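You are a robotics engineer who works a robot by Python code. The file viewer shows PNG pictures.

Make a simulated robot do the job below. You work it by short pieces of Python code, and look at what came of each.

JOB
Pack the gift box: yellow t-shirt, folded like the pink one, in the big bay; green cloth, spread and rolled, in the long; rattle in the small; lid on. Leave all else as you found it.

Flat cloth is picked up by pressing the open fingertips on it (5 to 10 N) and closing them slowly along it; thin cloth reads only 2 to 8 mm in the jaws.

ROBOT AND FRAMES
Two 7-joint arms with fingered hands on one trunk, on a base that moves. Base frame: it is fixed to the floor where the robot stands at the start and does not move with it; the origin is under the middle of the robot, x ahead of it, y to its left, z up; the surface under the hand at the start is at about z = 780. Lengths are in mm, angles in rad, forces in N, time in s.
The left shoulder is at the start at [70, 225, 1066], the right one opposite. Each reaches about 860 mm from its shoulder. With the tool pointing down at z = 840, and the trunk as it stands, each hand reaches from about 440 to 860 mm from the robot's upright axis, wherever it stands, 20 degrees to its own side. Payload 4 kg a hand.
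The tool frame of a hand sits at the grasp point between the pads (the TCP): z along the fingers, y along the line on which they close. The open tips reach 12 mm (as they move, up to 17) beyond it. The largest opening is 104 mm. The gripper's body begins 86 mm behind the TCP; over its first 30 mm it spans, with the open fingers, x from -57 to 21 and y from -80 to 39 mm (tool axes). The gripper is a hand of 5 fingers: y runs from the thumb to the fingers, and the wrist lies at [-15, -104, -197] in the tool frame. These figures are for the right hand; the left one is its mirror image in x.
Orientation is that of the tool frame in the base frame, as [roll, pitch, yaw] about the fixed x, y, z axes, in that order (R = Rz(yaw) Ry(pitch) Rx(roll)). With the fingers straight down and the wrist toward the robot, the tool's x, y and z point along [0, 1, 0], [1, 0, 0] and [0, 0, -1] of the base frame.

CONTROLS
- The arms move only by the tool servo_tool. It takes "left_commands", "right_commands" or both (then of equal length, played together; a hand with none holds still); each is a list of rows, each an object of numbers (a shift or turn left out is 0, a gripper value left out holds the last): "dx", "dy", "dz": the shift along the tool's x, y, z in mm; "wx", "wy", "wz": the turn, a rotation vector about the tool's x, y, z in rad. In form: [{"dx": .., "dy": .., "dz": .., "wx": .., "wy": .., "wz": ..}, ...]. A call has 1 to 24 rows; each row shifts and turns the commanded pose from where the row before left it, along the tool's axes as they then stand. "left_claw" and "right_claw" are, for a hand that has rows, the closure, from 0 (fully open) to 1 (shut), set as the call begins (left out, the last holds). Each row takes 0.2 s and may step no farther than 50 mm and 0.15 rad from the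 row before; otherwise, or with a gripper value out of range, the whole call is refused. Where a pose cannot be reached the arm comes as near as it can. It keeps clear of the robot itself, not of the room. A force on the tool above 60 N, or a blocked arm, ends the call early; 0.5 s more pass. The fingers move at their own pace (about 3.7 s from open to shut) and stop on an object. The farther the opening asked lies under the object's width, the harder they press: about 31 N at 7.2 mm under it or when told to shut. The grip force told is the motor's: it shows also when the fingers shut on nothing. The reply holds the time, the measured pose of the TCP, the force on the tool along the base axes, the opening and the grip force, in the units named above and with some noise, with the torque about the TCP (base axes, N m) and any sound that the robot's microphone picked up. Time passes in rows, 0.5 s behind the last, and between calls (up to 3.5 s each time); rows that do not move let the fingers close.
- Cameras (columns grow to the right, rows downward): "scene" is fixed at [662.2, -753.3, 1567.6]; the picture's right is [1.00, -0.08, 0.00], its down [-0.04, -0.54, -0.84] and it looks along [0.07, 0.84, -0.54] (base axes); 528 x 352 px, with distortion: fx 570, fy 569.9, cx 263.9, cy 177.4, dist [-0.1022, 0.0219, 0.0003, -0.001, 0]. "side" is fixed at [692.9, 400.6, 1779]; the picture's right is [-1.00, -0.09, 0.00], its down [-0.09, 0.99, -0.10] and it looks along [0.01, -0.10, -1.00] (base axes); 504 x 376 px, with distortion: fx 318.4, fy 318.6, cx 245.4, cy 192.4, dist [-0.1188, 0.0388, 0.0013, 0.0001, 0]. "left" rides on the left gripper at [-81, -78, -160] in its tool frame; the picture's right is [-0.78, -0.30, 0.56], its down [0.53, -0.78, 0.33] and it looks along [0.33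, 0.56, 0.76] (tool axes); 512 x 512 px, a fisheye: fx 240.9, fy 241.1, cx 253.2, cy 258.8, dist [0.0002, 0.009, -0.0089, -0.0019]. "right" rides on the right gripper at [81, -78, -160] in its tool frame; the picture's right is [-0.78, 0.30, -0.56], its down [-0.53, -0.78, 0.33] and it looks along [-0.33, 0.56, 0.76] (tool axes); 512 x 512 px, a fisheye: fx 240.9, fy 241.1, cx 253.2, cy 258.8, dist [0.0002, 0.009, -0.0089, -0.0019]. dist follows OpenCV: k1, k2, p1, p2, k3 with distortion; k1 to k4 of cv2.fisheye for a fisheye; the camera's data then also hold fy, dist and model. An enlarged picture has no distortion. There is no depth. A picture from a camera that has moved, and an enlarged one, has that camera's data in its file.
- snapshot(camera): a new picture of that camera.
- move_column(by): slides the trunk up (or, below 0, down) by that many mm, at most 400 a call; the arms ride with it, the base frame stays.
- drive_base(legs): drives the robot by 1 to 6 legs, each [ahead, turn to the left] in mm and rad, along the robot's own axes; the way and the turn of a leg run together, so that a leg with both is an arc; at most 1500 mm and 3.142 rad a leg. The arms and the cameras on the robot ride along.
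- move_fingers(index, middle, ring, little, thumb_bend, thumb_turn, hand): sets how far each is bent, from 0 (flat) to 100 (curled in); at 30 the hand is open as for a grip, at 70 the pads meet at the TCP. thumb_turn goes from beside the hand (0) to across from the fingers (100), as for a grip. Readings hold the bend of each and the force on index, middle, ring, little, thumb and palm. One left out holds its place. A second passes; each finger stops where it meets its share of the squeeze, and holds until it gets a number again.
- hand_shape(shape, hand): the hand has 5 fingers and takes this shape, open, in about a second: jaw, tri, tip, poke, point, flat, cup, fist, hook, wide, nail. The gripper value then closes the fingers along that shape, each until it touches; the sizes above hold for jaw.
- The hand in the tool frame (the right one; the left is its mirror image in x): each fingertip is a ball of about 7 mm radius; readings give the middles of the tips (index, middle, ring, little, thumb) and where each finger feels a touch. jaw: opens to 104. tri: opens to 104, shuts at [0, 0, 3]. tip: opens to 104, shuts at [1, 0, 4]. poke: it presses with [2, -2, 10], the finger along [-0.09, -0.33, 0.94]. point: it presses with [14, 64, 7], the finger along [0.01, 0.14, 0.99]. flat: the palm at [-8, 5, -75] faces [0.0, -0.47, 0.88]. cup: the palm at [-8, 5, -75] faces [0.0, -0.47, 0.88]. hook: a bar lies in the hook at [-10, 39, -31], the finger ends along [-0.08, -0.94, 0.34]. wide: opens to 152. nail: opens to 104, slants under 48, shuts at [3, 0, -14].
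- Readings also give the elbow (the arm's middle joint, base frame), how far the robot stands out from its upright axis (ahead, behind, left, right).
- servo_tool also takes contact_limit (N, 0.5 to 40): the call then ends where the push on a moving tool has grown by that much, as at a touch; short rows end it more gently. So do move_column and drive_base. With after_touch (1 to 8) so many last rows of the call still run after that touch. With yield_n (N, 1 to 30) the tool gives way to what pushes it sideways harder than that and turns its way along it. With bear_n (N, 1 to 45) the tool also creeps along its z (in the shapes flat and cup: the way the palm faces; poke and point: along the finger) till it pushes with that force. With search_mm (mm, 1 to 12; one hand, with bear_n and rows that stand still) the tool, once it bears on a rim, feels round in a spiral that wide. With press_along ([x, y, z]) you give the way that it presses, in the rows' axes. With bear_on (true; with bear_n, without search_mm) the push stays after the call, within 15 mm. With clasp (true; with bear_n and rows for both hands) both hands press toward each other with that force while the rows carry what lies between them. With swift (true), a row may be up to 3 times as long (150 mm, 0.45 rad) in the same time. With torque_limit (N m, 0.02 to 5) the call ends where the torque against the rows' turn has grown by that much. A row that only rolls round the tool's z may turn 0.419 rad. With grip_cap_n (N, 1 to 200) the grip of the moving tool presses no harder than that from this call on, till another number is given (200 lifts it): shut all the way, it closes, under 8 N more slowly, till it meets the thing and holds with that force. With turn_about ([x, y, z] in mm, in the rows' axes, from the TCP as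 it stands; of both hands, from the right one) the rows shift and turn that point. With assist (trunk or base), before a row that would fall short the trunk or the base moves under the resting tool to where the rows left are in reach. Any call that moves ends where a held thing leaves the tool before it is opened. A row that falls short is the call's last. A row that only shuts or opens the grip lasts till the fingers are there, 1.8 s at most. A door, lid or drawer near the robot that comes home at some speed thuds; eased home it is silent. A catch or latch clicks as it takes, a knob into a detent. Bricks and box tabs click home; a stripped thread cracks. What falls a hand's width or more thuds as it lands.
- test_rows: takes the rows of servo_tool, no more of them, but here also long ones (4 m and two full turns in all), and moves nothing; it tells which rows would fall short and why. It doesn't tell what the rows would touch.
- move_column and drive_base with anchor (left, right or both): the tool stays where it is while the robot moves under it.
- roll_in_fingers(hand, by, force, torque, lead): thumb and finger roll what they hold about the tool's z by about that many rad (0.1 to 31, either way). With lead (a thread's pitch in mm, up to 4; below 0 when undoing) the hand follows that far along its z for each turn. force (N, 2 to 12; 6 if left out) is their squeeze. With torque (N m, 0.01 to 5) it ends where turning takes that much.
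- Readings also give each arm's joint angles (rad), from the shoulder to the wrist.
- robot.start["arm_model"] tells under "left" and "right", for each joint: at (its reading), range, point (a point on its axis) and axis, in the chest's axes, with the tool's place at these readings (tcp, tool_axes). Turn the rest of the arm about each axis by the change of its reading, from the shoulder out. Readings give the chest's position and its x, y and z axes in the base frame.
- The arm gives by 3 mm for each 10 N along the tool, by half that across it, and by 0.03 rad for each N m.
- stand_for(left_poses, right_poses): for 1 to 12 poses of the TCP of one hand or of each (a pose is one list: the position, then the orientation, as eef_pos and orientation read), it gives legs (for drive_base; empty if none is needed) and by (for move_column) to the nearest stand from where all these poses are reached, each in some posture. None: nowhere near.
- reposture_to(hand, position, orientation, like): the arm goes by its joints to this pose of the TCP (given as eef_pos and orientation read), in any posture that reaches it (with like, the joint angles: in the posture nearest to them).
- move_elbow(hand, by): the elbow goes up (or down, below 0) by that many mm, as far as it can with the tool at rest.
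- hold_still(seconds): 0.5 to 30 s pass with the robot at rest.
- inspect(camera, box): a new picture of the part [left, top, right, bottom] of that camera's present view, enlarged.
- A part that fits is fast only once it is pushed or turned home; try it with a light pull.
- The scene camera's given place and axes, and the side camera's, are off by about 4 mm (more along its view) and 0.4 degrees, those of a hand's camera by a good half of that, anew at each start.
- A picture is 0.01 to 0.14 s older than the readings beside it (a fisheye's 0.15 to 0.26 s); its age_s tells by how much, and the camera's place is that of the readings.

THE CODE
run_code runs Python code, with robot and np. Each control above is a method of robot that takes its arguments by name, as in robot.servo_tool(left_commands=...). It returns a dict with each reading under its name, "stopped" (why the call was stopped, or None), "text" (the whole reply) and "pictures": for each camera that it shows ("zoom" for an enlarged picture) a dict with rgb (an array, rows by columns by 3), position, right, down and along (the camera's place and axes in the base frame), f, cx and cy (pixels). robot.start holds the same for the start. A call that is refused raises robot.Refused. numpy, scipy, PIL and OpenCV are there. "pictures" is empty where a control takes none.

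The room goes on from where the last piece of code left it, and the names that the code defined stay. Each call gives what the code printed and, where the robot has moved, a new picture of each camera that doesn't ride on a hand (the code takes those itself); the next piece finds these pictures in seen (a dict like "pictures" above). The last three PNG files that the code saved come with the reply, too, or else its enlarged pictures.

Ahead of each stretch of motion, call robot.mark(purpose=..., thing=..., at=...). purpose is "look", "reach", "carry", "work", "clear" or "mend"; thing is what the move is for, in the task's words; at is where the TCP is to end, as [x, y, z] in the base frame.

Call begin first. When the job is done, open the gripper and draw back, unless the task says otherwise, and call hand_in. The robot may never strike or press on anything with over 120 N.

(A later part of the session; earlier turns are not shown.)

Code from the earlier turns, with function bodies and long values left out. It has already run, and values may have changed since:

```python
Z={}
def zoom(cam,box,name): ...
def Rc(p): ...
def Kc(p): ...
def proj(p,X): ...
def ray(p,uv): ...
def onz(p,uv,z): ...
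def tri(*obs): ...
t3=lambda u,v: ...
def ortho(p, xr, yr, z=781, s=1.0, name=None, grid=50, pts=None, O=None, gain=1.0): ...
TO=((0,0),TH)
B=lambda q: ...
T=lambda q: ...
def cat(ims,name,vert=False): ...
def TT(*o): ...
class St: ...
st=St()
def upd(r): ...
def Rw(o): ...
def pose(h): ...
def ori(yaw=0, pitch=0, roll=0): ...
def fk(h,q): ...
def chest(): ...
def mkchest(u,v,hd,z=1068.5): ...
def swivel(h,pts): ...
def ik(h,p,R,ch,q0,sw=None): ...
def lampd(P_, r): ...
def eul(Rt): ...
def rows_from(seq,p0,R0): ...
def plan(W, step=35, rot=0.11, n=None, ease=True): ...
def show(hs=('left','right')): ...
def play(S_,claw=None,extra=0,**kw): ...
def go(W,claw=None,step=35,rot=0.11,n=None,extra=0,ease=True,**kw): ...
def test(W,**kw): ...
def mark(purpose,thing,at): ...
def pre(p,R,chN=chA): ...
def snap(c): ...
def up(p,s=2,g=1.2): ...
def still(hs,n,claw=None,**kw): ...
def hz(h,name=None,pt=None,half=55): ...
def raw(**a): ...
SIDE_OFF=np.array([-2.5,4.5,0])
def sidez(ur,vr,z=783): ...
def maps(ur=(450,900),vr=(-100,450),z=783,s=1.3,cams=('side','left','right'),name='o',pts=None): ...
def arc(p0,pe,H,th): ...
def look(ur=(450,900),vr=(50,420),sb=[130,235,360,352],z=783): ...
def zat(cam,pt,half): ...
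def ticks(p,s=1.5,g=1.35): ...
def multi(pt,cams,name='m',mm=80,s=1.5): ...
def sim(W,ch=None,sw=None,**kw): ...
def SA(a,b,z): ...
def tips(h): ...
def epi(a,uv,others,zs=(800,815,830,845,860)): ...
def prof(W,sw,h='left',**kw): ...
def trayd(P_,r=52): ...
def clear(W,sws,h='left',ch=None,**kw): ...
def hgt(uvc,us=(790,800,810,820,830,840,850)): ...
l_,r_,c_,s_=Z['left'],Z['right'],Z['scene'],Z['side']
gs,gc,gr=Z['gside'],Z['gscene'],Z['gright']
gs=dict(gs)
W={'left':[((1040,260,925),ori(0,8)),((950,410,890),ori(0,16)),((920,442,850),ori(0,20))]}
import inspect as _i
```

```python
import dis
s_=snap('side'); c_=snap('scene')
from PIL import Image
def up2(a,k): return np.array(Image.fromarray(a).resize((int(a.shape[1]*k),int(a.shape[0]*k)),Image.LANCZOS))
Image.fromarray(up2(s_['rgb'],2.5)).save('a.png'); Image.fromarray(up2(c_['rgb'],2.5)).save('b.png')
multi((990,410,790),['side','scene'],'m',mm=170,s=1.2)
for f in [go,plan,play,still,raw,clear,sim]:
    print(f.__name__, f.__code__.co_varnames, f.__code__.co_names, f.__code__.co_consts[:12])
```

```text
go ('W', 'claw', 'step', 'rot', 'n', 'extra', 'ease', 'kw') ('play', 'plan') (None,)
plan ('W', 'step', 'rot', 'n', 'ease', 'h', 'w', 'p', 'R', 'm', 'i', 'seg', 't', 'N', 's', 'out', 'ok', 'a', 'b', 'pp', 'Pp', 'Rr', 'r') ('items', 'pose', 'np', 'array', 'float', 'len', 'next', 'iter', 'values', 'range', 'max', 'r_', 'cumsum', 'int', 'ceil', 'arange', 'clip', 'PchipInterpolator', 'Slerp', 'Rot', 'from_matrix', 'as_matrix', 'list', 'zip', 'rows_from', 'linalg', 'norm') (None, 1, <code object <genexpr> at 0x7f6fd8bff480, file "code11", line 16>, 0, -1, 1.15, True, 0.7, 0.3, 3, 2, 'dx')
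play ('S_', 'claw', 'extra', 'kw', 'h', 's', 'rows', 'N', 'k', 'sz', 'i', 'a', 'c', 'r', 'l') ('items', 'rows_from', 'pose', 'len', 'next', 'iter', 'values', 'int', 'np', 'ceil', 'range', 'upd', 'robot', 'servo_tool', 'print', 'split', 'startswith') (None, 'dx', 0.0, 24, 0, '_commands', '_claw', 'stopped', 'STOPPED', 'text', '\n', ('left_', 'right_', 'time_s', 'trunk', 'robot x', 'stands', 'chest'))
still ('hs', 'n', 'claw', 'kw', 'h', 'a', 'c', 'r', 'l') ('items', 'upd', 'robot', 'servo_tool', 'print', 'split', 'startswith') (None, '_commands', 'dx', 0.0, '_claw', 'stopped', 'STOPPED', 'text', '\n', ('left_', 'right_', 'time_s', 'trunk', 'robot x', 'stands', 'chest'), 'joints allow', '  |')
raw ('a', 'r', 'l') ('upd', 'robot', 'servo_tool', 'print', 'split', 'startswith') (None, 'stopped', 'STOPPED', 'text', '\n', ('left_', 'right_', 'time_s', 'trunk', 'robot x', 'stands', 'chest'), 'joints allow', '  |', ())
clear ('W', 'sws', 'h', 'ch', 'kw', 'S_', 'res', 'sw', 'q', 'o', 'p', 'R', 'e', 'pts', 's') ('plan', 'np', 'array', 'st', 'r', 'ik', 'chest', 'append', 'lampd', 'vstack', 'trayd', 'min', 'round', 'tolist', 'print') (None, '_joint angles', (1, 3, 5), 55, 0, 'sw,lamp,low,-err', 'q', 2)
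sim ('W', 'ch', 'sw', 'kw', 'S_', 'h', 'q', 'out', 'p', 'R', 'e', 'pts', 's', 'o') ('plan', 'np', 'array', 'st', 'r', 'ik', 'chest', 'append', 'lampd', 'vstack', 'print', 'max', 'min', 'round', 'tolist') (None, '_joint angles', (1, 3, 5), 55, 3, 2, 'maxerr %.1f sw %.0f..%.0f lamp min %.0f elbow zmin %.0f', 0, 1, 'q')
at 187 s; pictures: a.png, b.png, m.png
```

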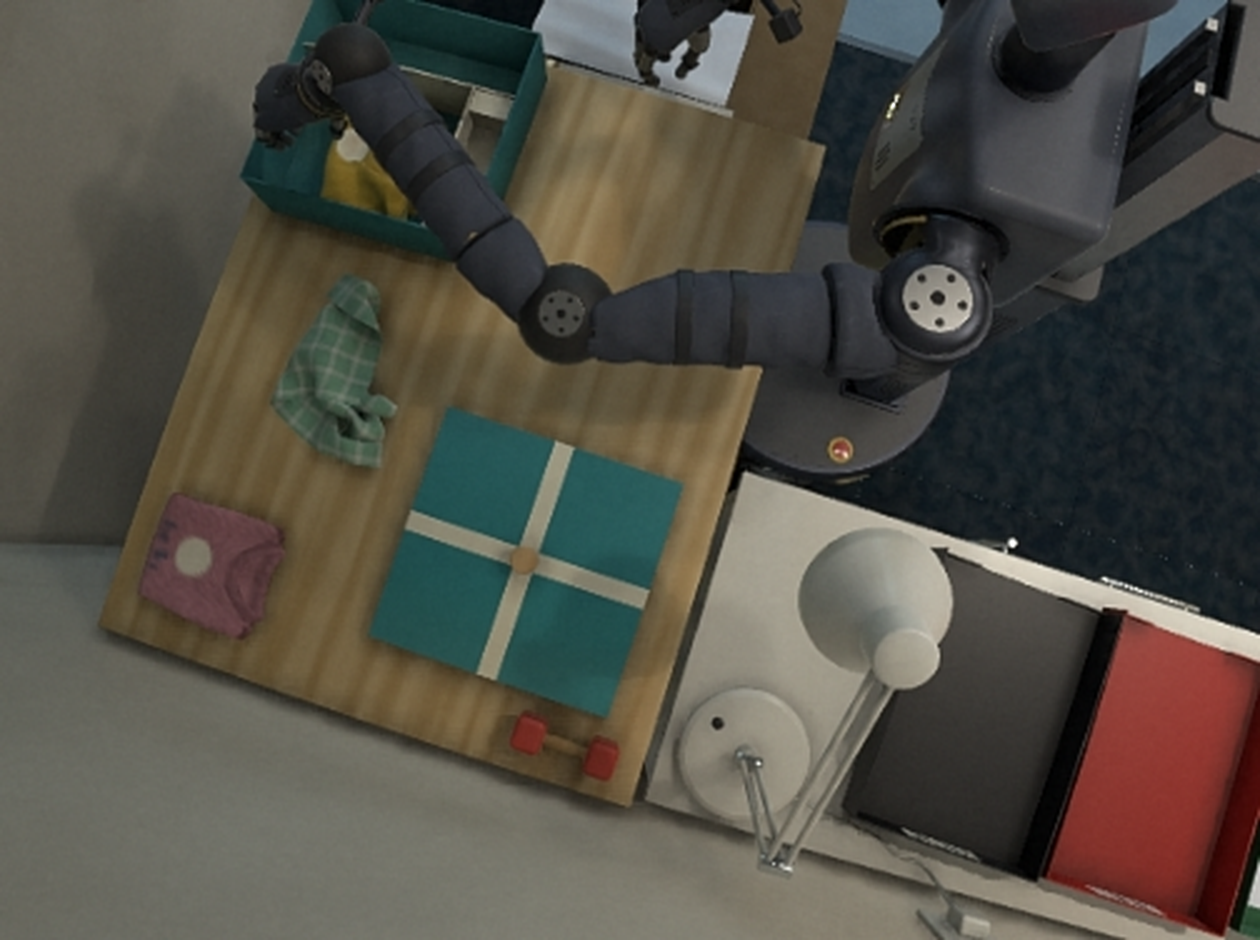

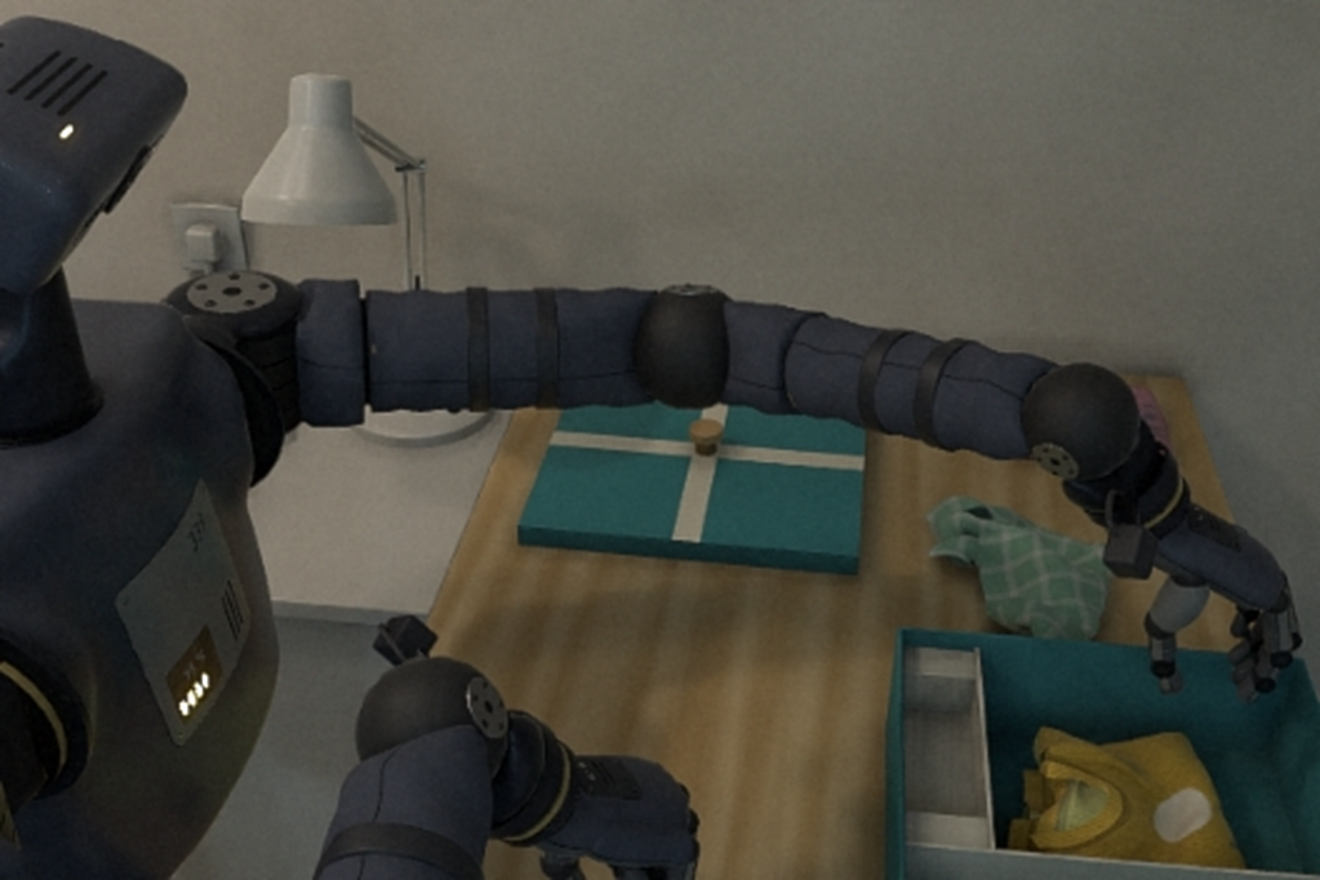

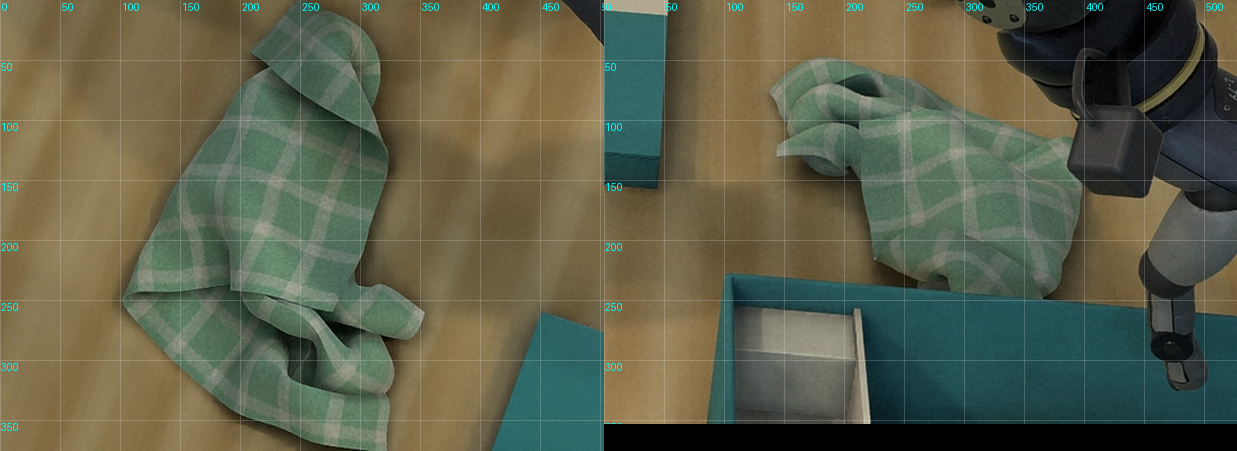

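```python
W={'left':[((1040,260,925),ori(0,8)),((950,410,890),ori(0,16)),((920,442,850),ori(0,20)),((920,442,799),ori(0,20))]}
clear(W,[30,40,50,60,70])
for yaw in (10,20):
    W2={'left':[((1040,260,925),ori(yaw/2,8)),((950,410,890),ori(yaw,16)),((920,442,850),ori(yaw,20)),((920,442,799),ori(yaw,20))]}
    print('yaw',yaw); clear(W2,[30,40,50,60,70])
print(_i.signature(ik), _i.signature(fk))
p,R=pose('left')
q0=np.array(st.r['left_joint angles'])
for sw in (74,60,50,40,30):
    o=ik('left',p,R,chest(),q0,sw); print(sw,[np.round(x,2) if not isinstance(x,(list,tuple)) else x for x in o])
```

```text
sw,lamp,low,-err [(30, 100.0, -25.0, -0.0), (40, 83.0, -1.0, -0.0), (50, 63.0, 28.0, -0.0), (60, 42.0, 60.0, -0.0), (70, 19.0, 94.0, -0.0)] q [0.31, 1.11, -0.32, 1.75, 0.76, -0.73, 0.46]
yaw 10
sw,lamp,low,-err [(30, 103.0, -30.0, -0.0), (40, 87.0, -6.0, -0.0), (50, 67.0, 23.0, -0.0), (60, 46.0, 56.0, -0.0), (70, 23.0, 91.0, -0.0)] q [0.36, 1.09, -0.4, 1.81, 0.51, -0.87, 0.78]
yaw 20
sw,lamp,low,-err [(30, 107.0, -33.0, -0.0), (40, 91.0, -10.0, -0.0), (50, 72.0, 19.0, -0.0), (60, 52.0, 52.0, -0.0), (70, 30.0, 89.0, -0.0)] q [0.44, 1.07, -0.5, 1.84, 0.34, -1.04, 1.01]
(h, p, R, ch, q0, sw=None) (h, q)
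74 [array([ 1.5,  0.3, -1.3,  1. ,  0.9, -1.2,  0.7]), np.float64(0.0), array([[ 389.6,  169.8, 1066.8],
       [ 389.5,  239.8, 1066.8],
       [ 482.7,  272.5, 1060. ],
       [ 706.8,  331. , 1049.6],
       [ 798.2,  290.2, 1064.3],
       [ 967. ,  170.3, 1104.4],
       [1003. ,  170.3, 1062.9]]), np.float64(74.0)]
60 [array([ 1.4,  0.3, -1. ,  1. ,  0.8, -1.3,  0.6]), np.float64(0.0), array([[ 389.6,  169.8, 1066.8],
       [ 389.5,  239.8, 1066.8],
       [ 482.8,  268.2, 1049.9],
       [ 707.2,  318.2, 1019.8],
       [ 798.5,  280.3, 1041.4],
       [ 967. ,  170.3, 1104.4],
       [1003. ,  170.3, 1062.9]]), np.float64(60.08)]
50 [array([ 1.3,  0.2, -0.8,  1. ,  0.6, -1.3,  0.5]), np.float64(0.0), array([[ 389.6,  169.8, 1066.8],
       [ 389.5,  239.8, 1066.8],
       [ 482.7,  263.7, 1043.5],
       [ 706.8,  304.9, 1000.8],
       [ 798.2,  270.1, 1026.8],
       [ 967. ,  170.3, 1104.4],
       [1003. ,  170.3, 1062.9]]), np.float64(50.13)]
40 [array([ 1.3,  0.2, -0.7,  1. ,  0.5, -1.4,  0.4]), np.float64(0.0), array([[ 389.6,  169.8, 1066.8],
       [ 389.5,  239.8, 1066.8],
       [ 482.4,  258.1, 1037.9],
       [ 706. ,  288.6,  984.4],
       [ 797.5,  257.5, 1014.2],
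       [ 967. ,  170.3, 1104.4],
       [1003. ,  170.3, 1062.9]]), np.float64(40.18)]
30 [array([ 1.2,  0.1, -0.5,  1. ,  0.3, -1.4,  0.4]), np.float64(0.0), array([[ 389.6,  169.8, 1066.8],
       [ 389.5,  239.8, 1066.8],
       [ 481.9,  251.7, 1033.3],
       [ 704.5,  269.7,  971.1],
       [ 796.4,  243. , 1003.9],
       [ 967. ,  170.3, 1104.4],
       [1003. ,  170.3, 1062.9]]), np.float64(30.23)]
at 187 s; pictures: none, as the robot has not moved
```

```python
mark('reach','green cloth',(920,442,799))
upd(robot.hand_shape(shape='tip',hand='left'))
upd(robot.move_elbow(hand='left',by=-42))
show(['left'])
W={'left':[((1040,260,925),ori(3,8)),((965,380,895),ori(6,14))]}
go(W,claw={'left':0.75})
show(['left'])
```

```text
left p [1085.   154.9  914.6] y [1.0, 0.0, 0.07] z [0.07, -0.0, -1.0] F [ 1.1  0.  -0.3] w 98.1 g 0.1 ff [0.0, 0.1, 0.0, 0.2, 0.0, 0.0] 
    elbow [ 707.3  314.6 1012. ] sw 57 q [1.37, 0.28, -0.97, 0.98, 0.71, -1.28, 0.56] lamp 139
t 188.9 stopped None chest [ 320.1   14.8 1068.4] hd 0.1
  | left joints allow a turn about the tool's z of: [2.443, -2.967]
left p [965.3 380.3 895.2] y [0.96, 0.1, 0.25] z [0.25, 0.03, -0.97] F [ 1.2 -0.7  1.1] w 26.2 g 0.0 ff [0.0, 0.0, 0.0, 0.0, 0.0, 0.0] 
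    elbow [548.6 515.2 974. ] sw 67 q [0.97, 1.02, -0.78, 1.72, 0.76, -1.14, 0.67] lamp 47
t 191.1 stopped None chest [ 319.7   15.4 1068.8] hd 0.1
at 191 s; pictures: scene, side
```

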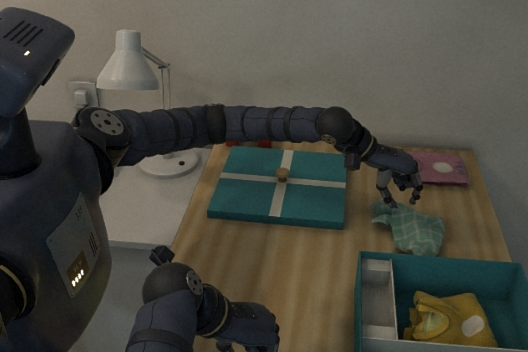

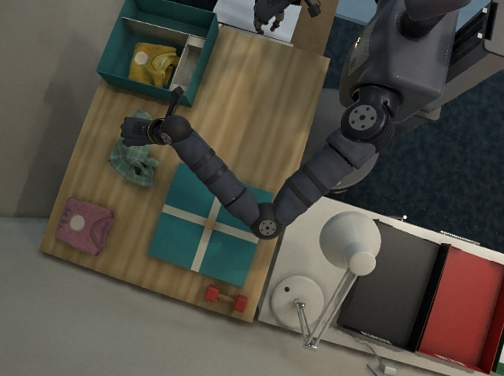

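```python
L1=snap('left'); Image.fromarray(up2(L1['rgb'],2)).save('a.png')
multi((925,445,797),['left','scene','side'],'m',mm=55,s=1.6)
W={'left':[((930,430,865),ori(8,18)),((920,442,835),ori(8,20)),((920,442,799),ori(8,20))]}
clear(W,[50,55,60,65,70,75])
```

```text
sw,lamp,low,-err [(50, 69.0, 23.0, -0.0), (55, 58.0, 39.0, -0.0), (60, 48.0, 56.0, -0.0), (65, 36.0, 73.0, -0.0), (70, 25.0, 91.0, -0.0), (75, 13.0, 109.0, -0.0)] q [0.41, 1.16, -0.5, 1.8, 0.54, -0.8, 0.8]
at 191 s; pictures: a.png
```

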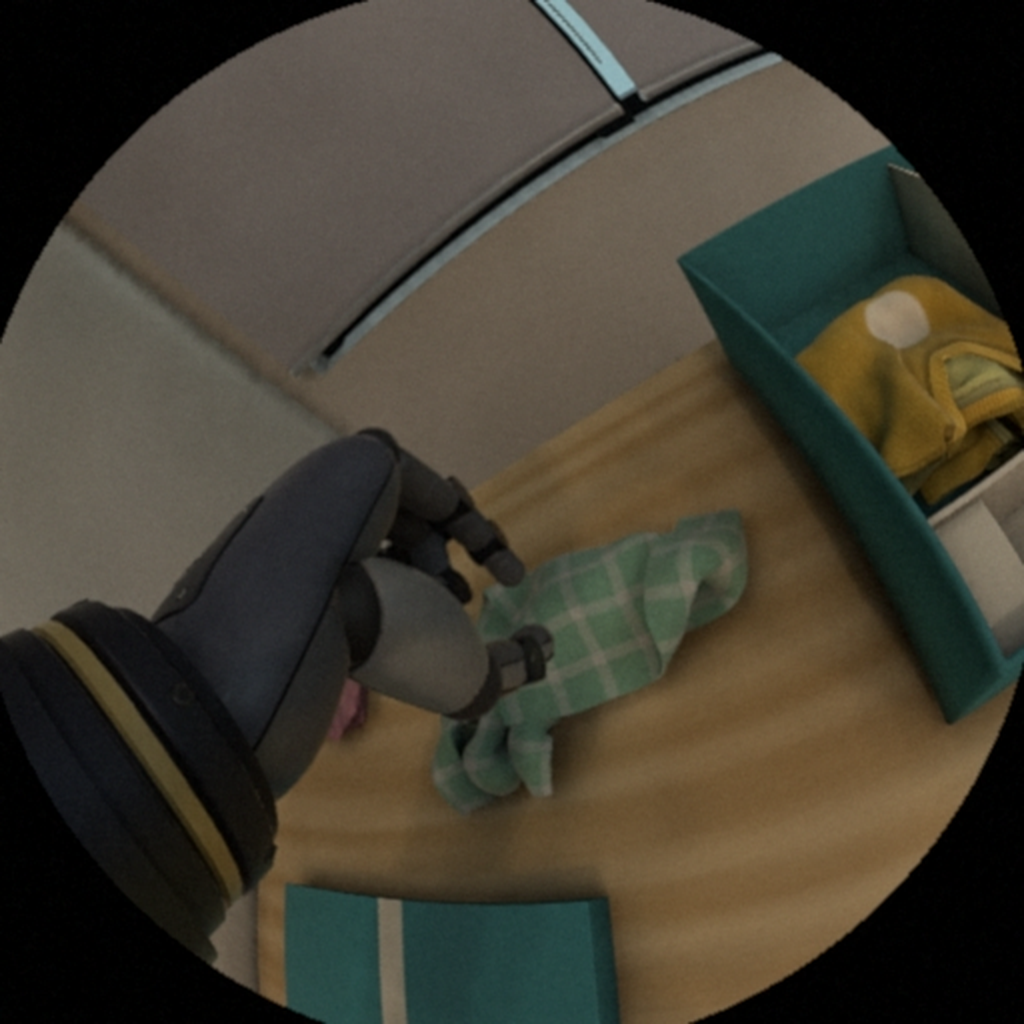

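```python
multi((925,445,797),['left','scene','side'],'m2.png',mm=55,s=1.6)
import os; print([f for f in os.listdir('.') if f.startswith('m')])
```

```text
['m2.png', 'm0.png', 'm2.png.png', 'm3.png', 'm.png']
at 191 s; pictures: none, as the robot has not moved
```

```python
im=Image.open('m2.png.png'); print(im.size); print({k:Z[k]['rgb'].shape for k in ('left','scene','side')})
im.resize((1600,int(im.size[1]*1600/im.size[0]))).save('b.png')
```

```text
(2469, 819)
{'left': (512, 512, 3), 'scene': (354, 528, 3), 'side': (376, 504, 3)}
at 191 s; pictures: b.png
```

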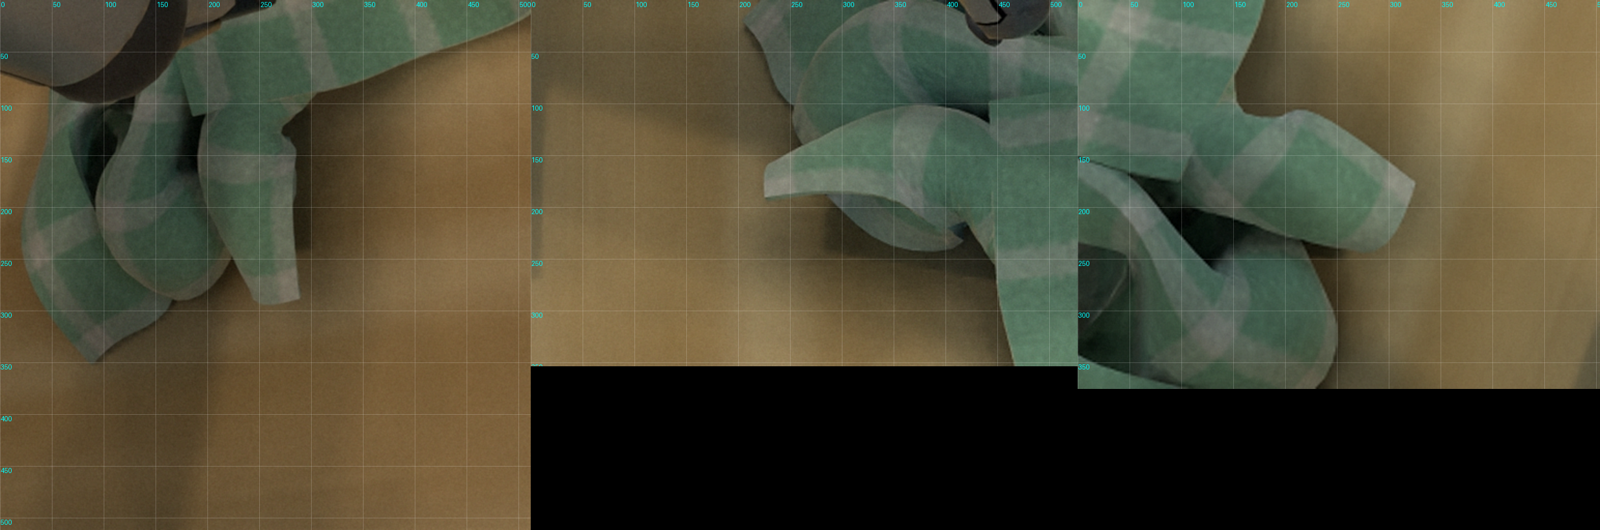

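```python
print(TT((Z['left'],(289,289)),(Z['scene'],(224,190)),(Z['side'],(326,177))))
print(TT((Z['left'],(289,289)),(Z['scene'],(224,190))))
print(TT((Z['left'],(250,292)),(Z['scene'],(225,160)),(Z['side'],(300,235))))
print(TT((Z['left'],(245,158)),(Z['scene'],(365,130)),(Z['side'],(178,165))))
print(TT((Z['left'],(186,111)),(Z['scene'],(442,98)),(Z['side'],(100,174))))
print(tips('left'))
```

```text
(array([912., 439., 795.]), array([3.6, 4.9, 1.6]))
(array([912., 435., 800.]), array([4., 4.]))
(array([913., 453., 792.]), array([3.5, 4.3, 1.2]))
(array([941., 446., 805.]), array([6. , 5.9, 2.3]))
(array([955., 455., 810.]), array([3.1, 5.1, 2.1]))
[[986.5 381.  896.4]
 [948.9 386.9 939.5]
 [942.9 403.2 946.7]
 [938.4 413.7 952.5]
 [945.4 378.3 888. ]]
at 191 s; pictures: none, as the robot has not moved
```

```python
upd(robot.move_elbow(hand='left',by=-35))
W={'left':[((928,432,860),ori(8,18)),((919,444,826),ori(8,20))]}
go(W)
show(['left'])
multi((920,444,800),['left','scene'],'m',mm=55,s=1.5)
```

```text
| left joints allow a turn about the tool's z of: [3.316, -1.571]
left p [918.6 444.7 826. ] y [0.93, 0.13, 0.34] z [0.34, 0.04, -0.94] F [ 1.9 -1.8  1. ] w 28.2 g 0.0 ff [0.0, 0.0, 0.0, 0.0, 0.0, 0.0] 
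    elbow [460.6 539.6 944. ] sw 72 q [0.4, 1.16, -0.41, 1.83, 0.61, -0.86, 0.74] lamp 26
t 193.2 stopped None chest [ 320.   15. 1068.] hd 0.1
at 193 s; pictures: scene, side, m.png
```

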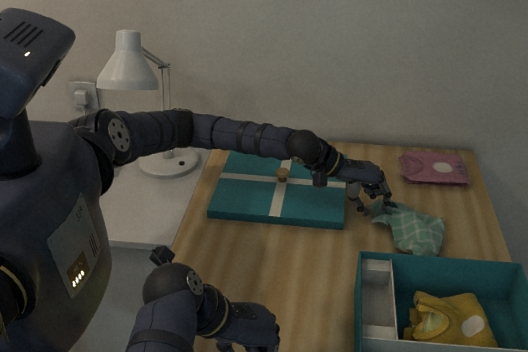

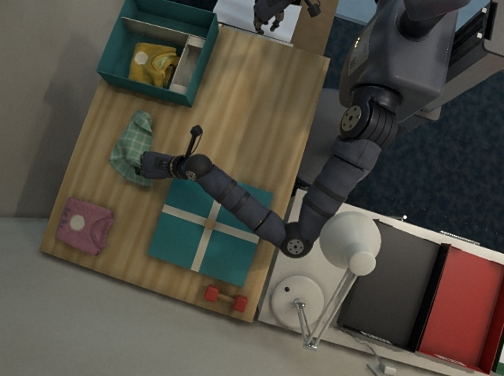

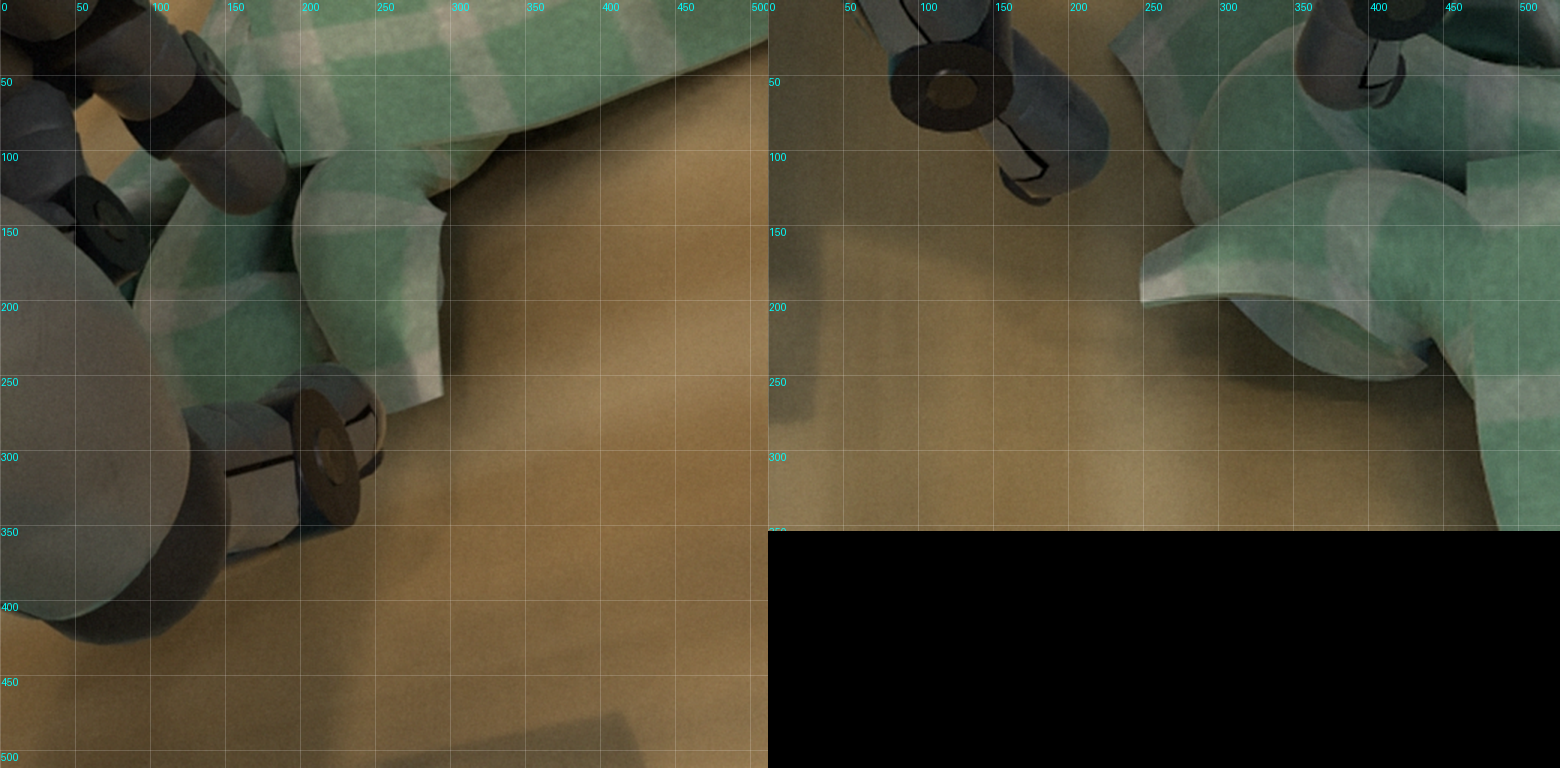

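```python
go({'left':[((919,443,800),ori(8,20))]},step=12)
show(['left'])
still(['left'],6,claw={'left':1.0},grip_cap_n=12)
show(['left'])
multi((920,444,800),['left','scene'],'m',mm=55,s=1.5)
```

```text
| left joints allow a turn about the tool's z of: [3.316, -1.745]
left p [919.4 442.9 800.6] y [0.93, 0.13, 0.34] z [0.34, 0.05, -0.94] F [ 1.4 -0.3  0. ] w 28.2 g 0.0 ff [0.0, 0.0, 0.0, 0.1, 0.0, 0.1] 
    elbow [459.7 534.3 931. ] sw 72 q [0.36, 1.12, -0.42, 1.8, 0.55, -0.82, 0.75] lamp 33
t 194.2 stopped None chest [ 319.9   15.  1068. ] hd 0.1
left p [919.6 442.6 800.4] y [0.93, 0.13, 0.34] z [0.34, 0.05, -0.94] F [ 1.2 -0.6  0.3] w 0.0 g 12.1 ff [0.0, 0.1, 0.0, 0.1, 0.0, 0.0] 
    elbow [459.7 534.3 931. ] sw 72 q [0.36, 1.12, -0.42, 1.8, 0.55, -0.82, 0.75] lamp 33
t 197.1 stopped None chest [ 319.9   15.  1068. ] hd 0.1
at 197 s; pictures: scene, side, m.png
```

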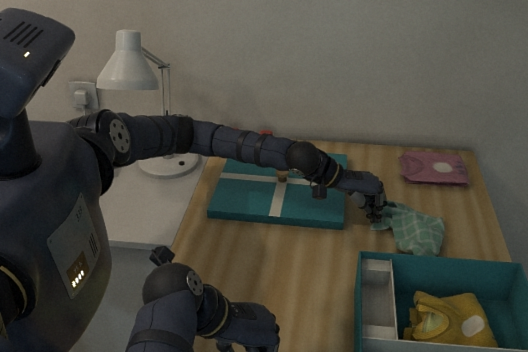

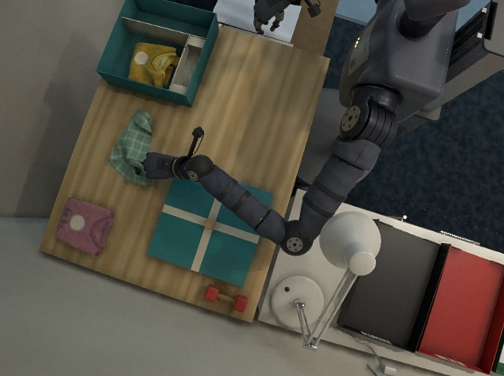

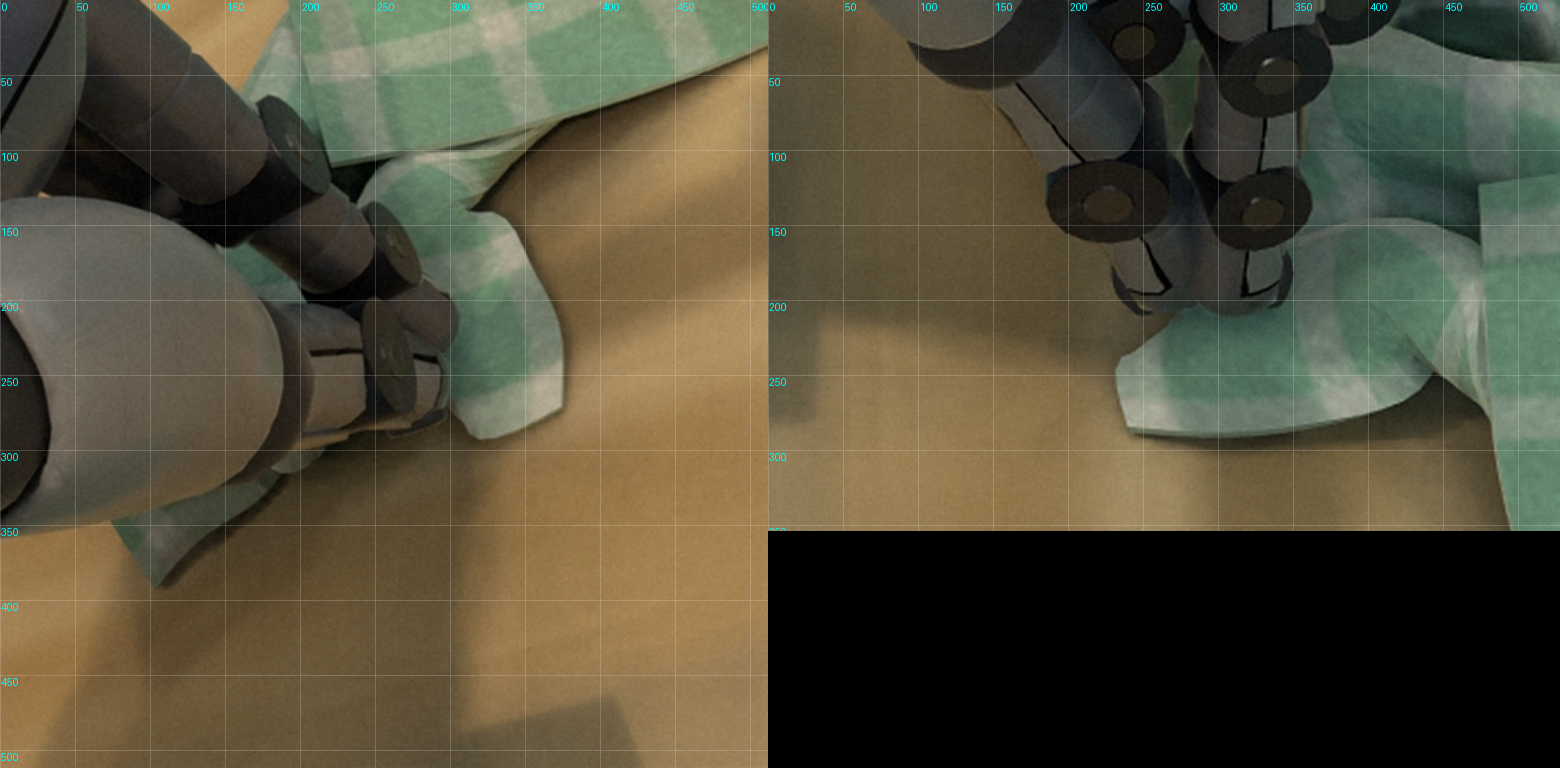

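```python
Zl=Z['left']; Zs=Z['scene']
print(TT((Zl,(375,270)),(Zs,(140,287))))
print(TT((Zl,(320,292)),(Zs,(132,245))))
print(TT((Zl,(345,160)),(Zs,(275,278))))
print(tips('left'))
o=ortho(Zl,(890,990),(400,480),z=785,s=8,name='a.png',grid=10)
```

```text
(array([896., 411., 798.]), array([3.6, 3.6]))
(array([894., 423., 801.]), array([3.8, 3.8]))
(array([922., 412., 803.]), array([3.9, 3.9]))
[[926.5 441.2 797.5]
 [897.9 448.2 846.7]
 [889.  463.  853.4]
 [885.2 472.7 858.6]
 [918.3 444.4 796.4]]
at 197 s; pictures: a.png.png
```

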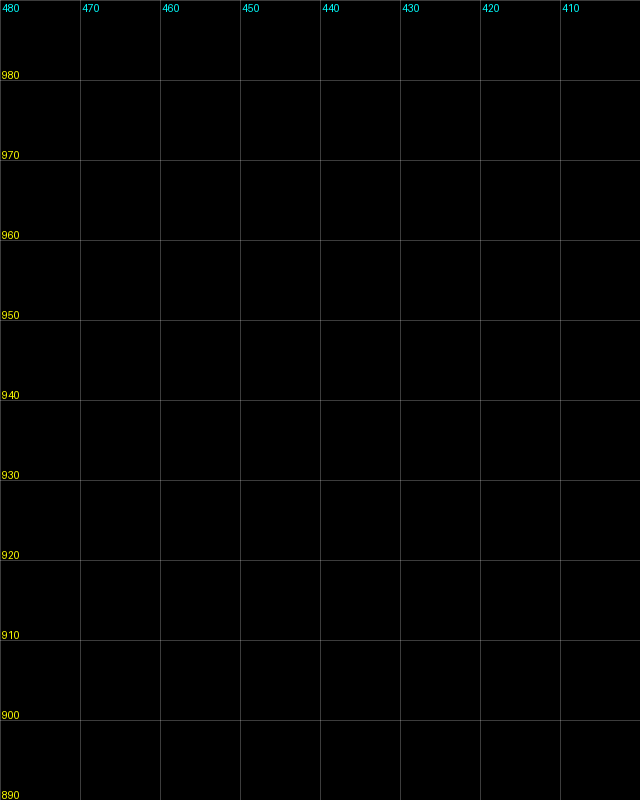

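```python
print(TT((Zl,(375,270)),(Zs,(240,287))))
print(TT((Zl,(320,292)),(Zs,(232,245))))
print(TT((Zl,(350,165)),(Zs,(385,278))))
o=ortho(Zl,(890,990),(400,480),z=785,s=8,O=TO,name='a',grid=10)
```

```text
(array([914., 425., 784.]), array([2.6, 2.6]))
(array([913., 439., 784.]), array([2., 2.]))
(array([943., 426., 788.]), array([2.4, 2.4]))
at 197 s; pictures: a.png
```

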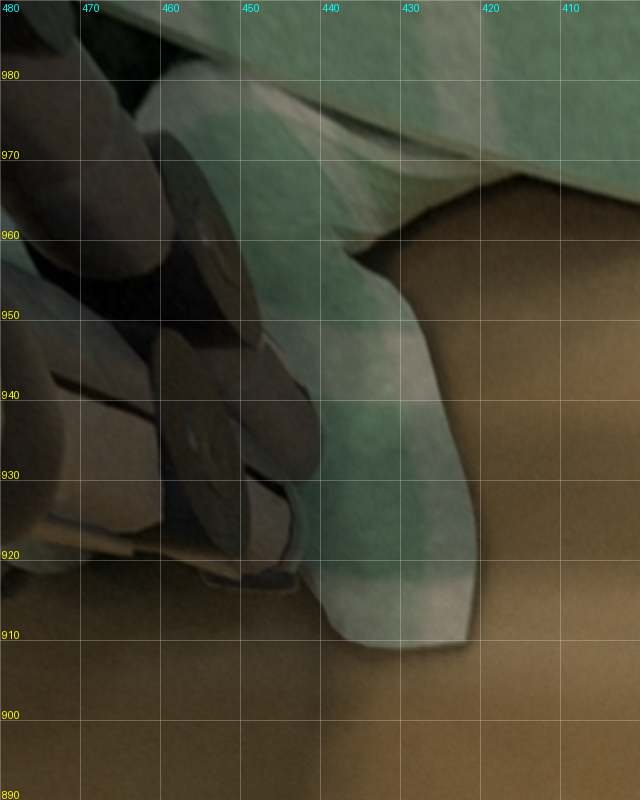

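```python
mark('mend','green cloth',(936,436,794))
go({'left':[((928,439,804),ori(8,12)),((936,436,803),ori(8,3))]},claw={'left':0.77},n=6)
show(['left']); print(tips('left')[[0,4]])
multi((930,437,790),['left','scene'],'m',mm=55,s=1.5)
```

```text
| left joints allow a turn about the tool's z of: [1.745, -2.443]
left p [935.7 436.1 803.2] y [0.99, 0.14, 0.05] z [0.05, 0.01, -1.0] F [-0.4 -0.2 -0.1] w 23.0 g 0.0 ff [0.0, 0.0, 0.0, 0.1, 0.0, 0.0] 
    elbow [525.1 510.2 930. ] sw 63 q [0.7, 0.99, -0.55, 1.59, 0.82, -1.17, 0.48] lamp 56
t 198.9 stopped None chest [ 319.9   15.  1068. ] hd 0.1
[[954.5 437.2 799.9]
 [916.1 433.6 799.5]]
at 199 s; pictures: scene, side, m.png
```

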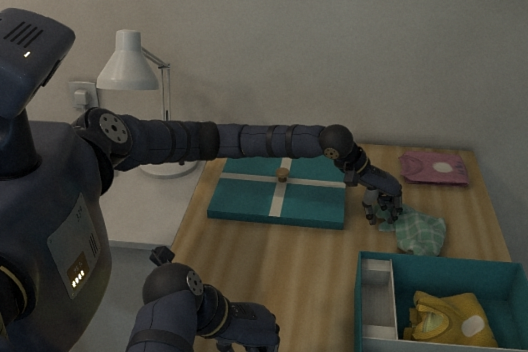

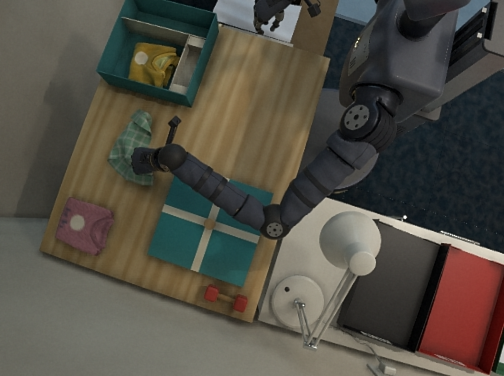

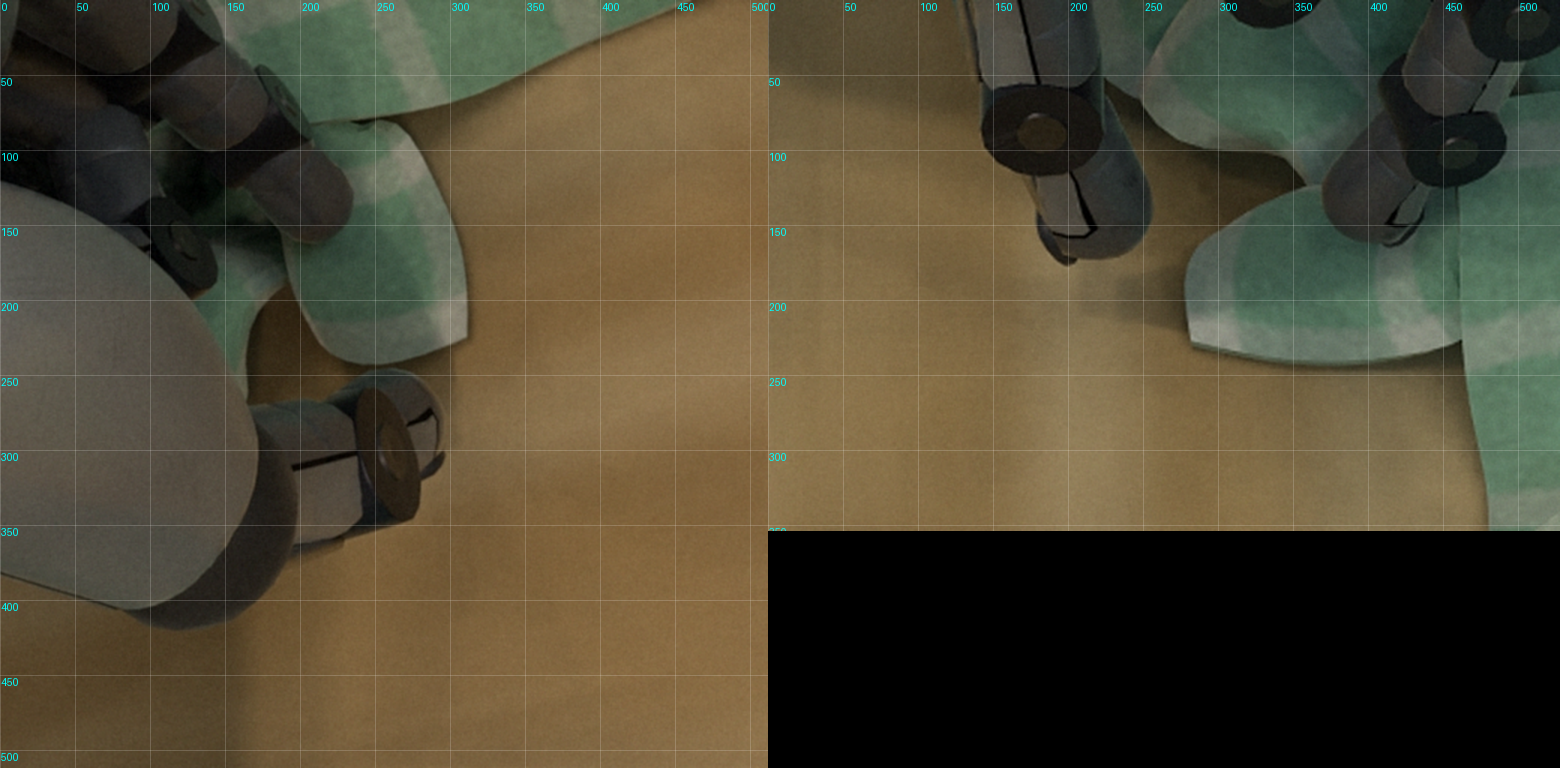

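```python
Zl=Z['left']; Zs=Z['scene']
print(TT((Zl,(311,224)),(Zs,(282,228))))
print(TT((Zl,(235,240)),(Zs,(285,165))))
print(TT((Zl,(262,82)),(Zs,(462,228))))
z2=zat('left',(960,440,795),75)
ortho(z2,(900,1020),(380,490),z=786,s=6,O=TO,name='a',grid=10)
multi((975,437,800),['left','scene','side'],'m',mm=70,s=1.2)
```

```text
(array([931., 424., 786.]), array([2.4, 2.4]))
(array([932., 444., 788.]), array([1.9, 1.9]))
(array([969., 427., 788.]), array([1.3, 1.3]))
at 199 s; pictures: a.png, m.png
```

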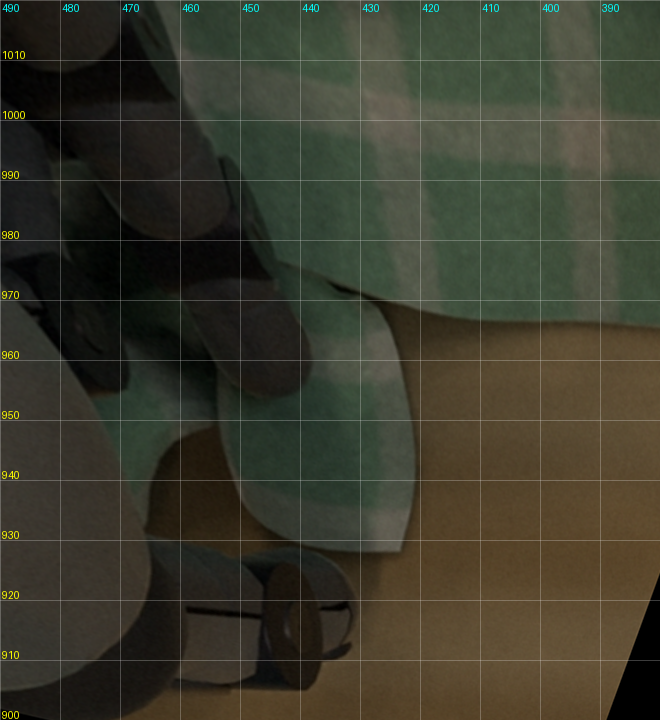

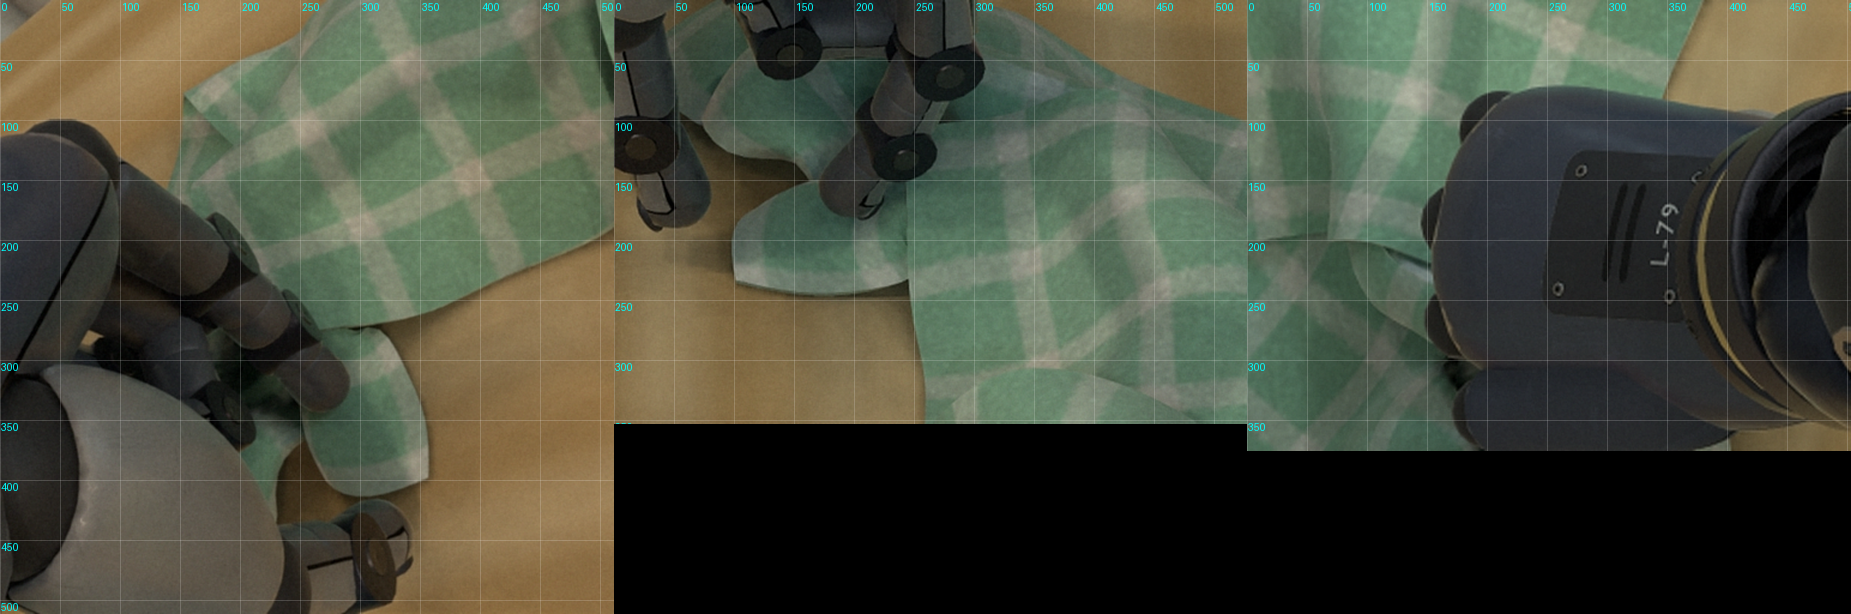

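```python
go({'left':[((932,436,800),ori(8,0)),((912,434,800),ori(8,0)),((908,434,806),ori(8,1)),((914,434,822),ori(8,2)),((930,435,824),ori(8,3))]},step=12)
show(['left']); print(tips('left')[[0,4]])
z2=zat('left',(935,440,790),70)
ortho(z2,(880,1000),(380,490),z=786,s=6,O=TO,name='a',grid=10)
multi((930,437,790),['left','scene'],'m',mm=55,s=1.5)
```

```text
| left joints allow a turn about the tool's z of: [1.92, -2.618]
left p [930.7 435.1 823.6] y [0.99, 0.14, 0.05] z [0.05, 0.01, -1.0] F [-0.6  0.7  0. ] w 23.0 g 0.1 ff [0.0, 0.0, 0.1, 0.0, 0.0, 0.0] 
    elbow [524.5 513.2 937. ] sw 62 q [0.72, 1.0, -0.53, 1.62, 0.84, -1.22, 0.48] lamp 52
t 200.8 stopped None chest [ 320.   15. 1068.] hd 0.1
[[949.5 436.3 820.2]
 [911.1 432.4 820. ]]
at 201 s; pictures: scene, side, a.png, m.png
```

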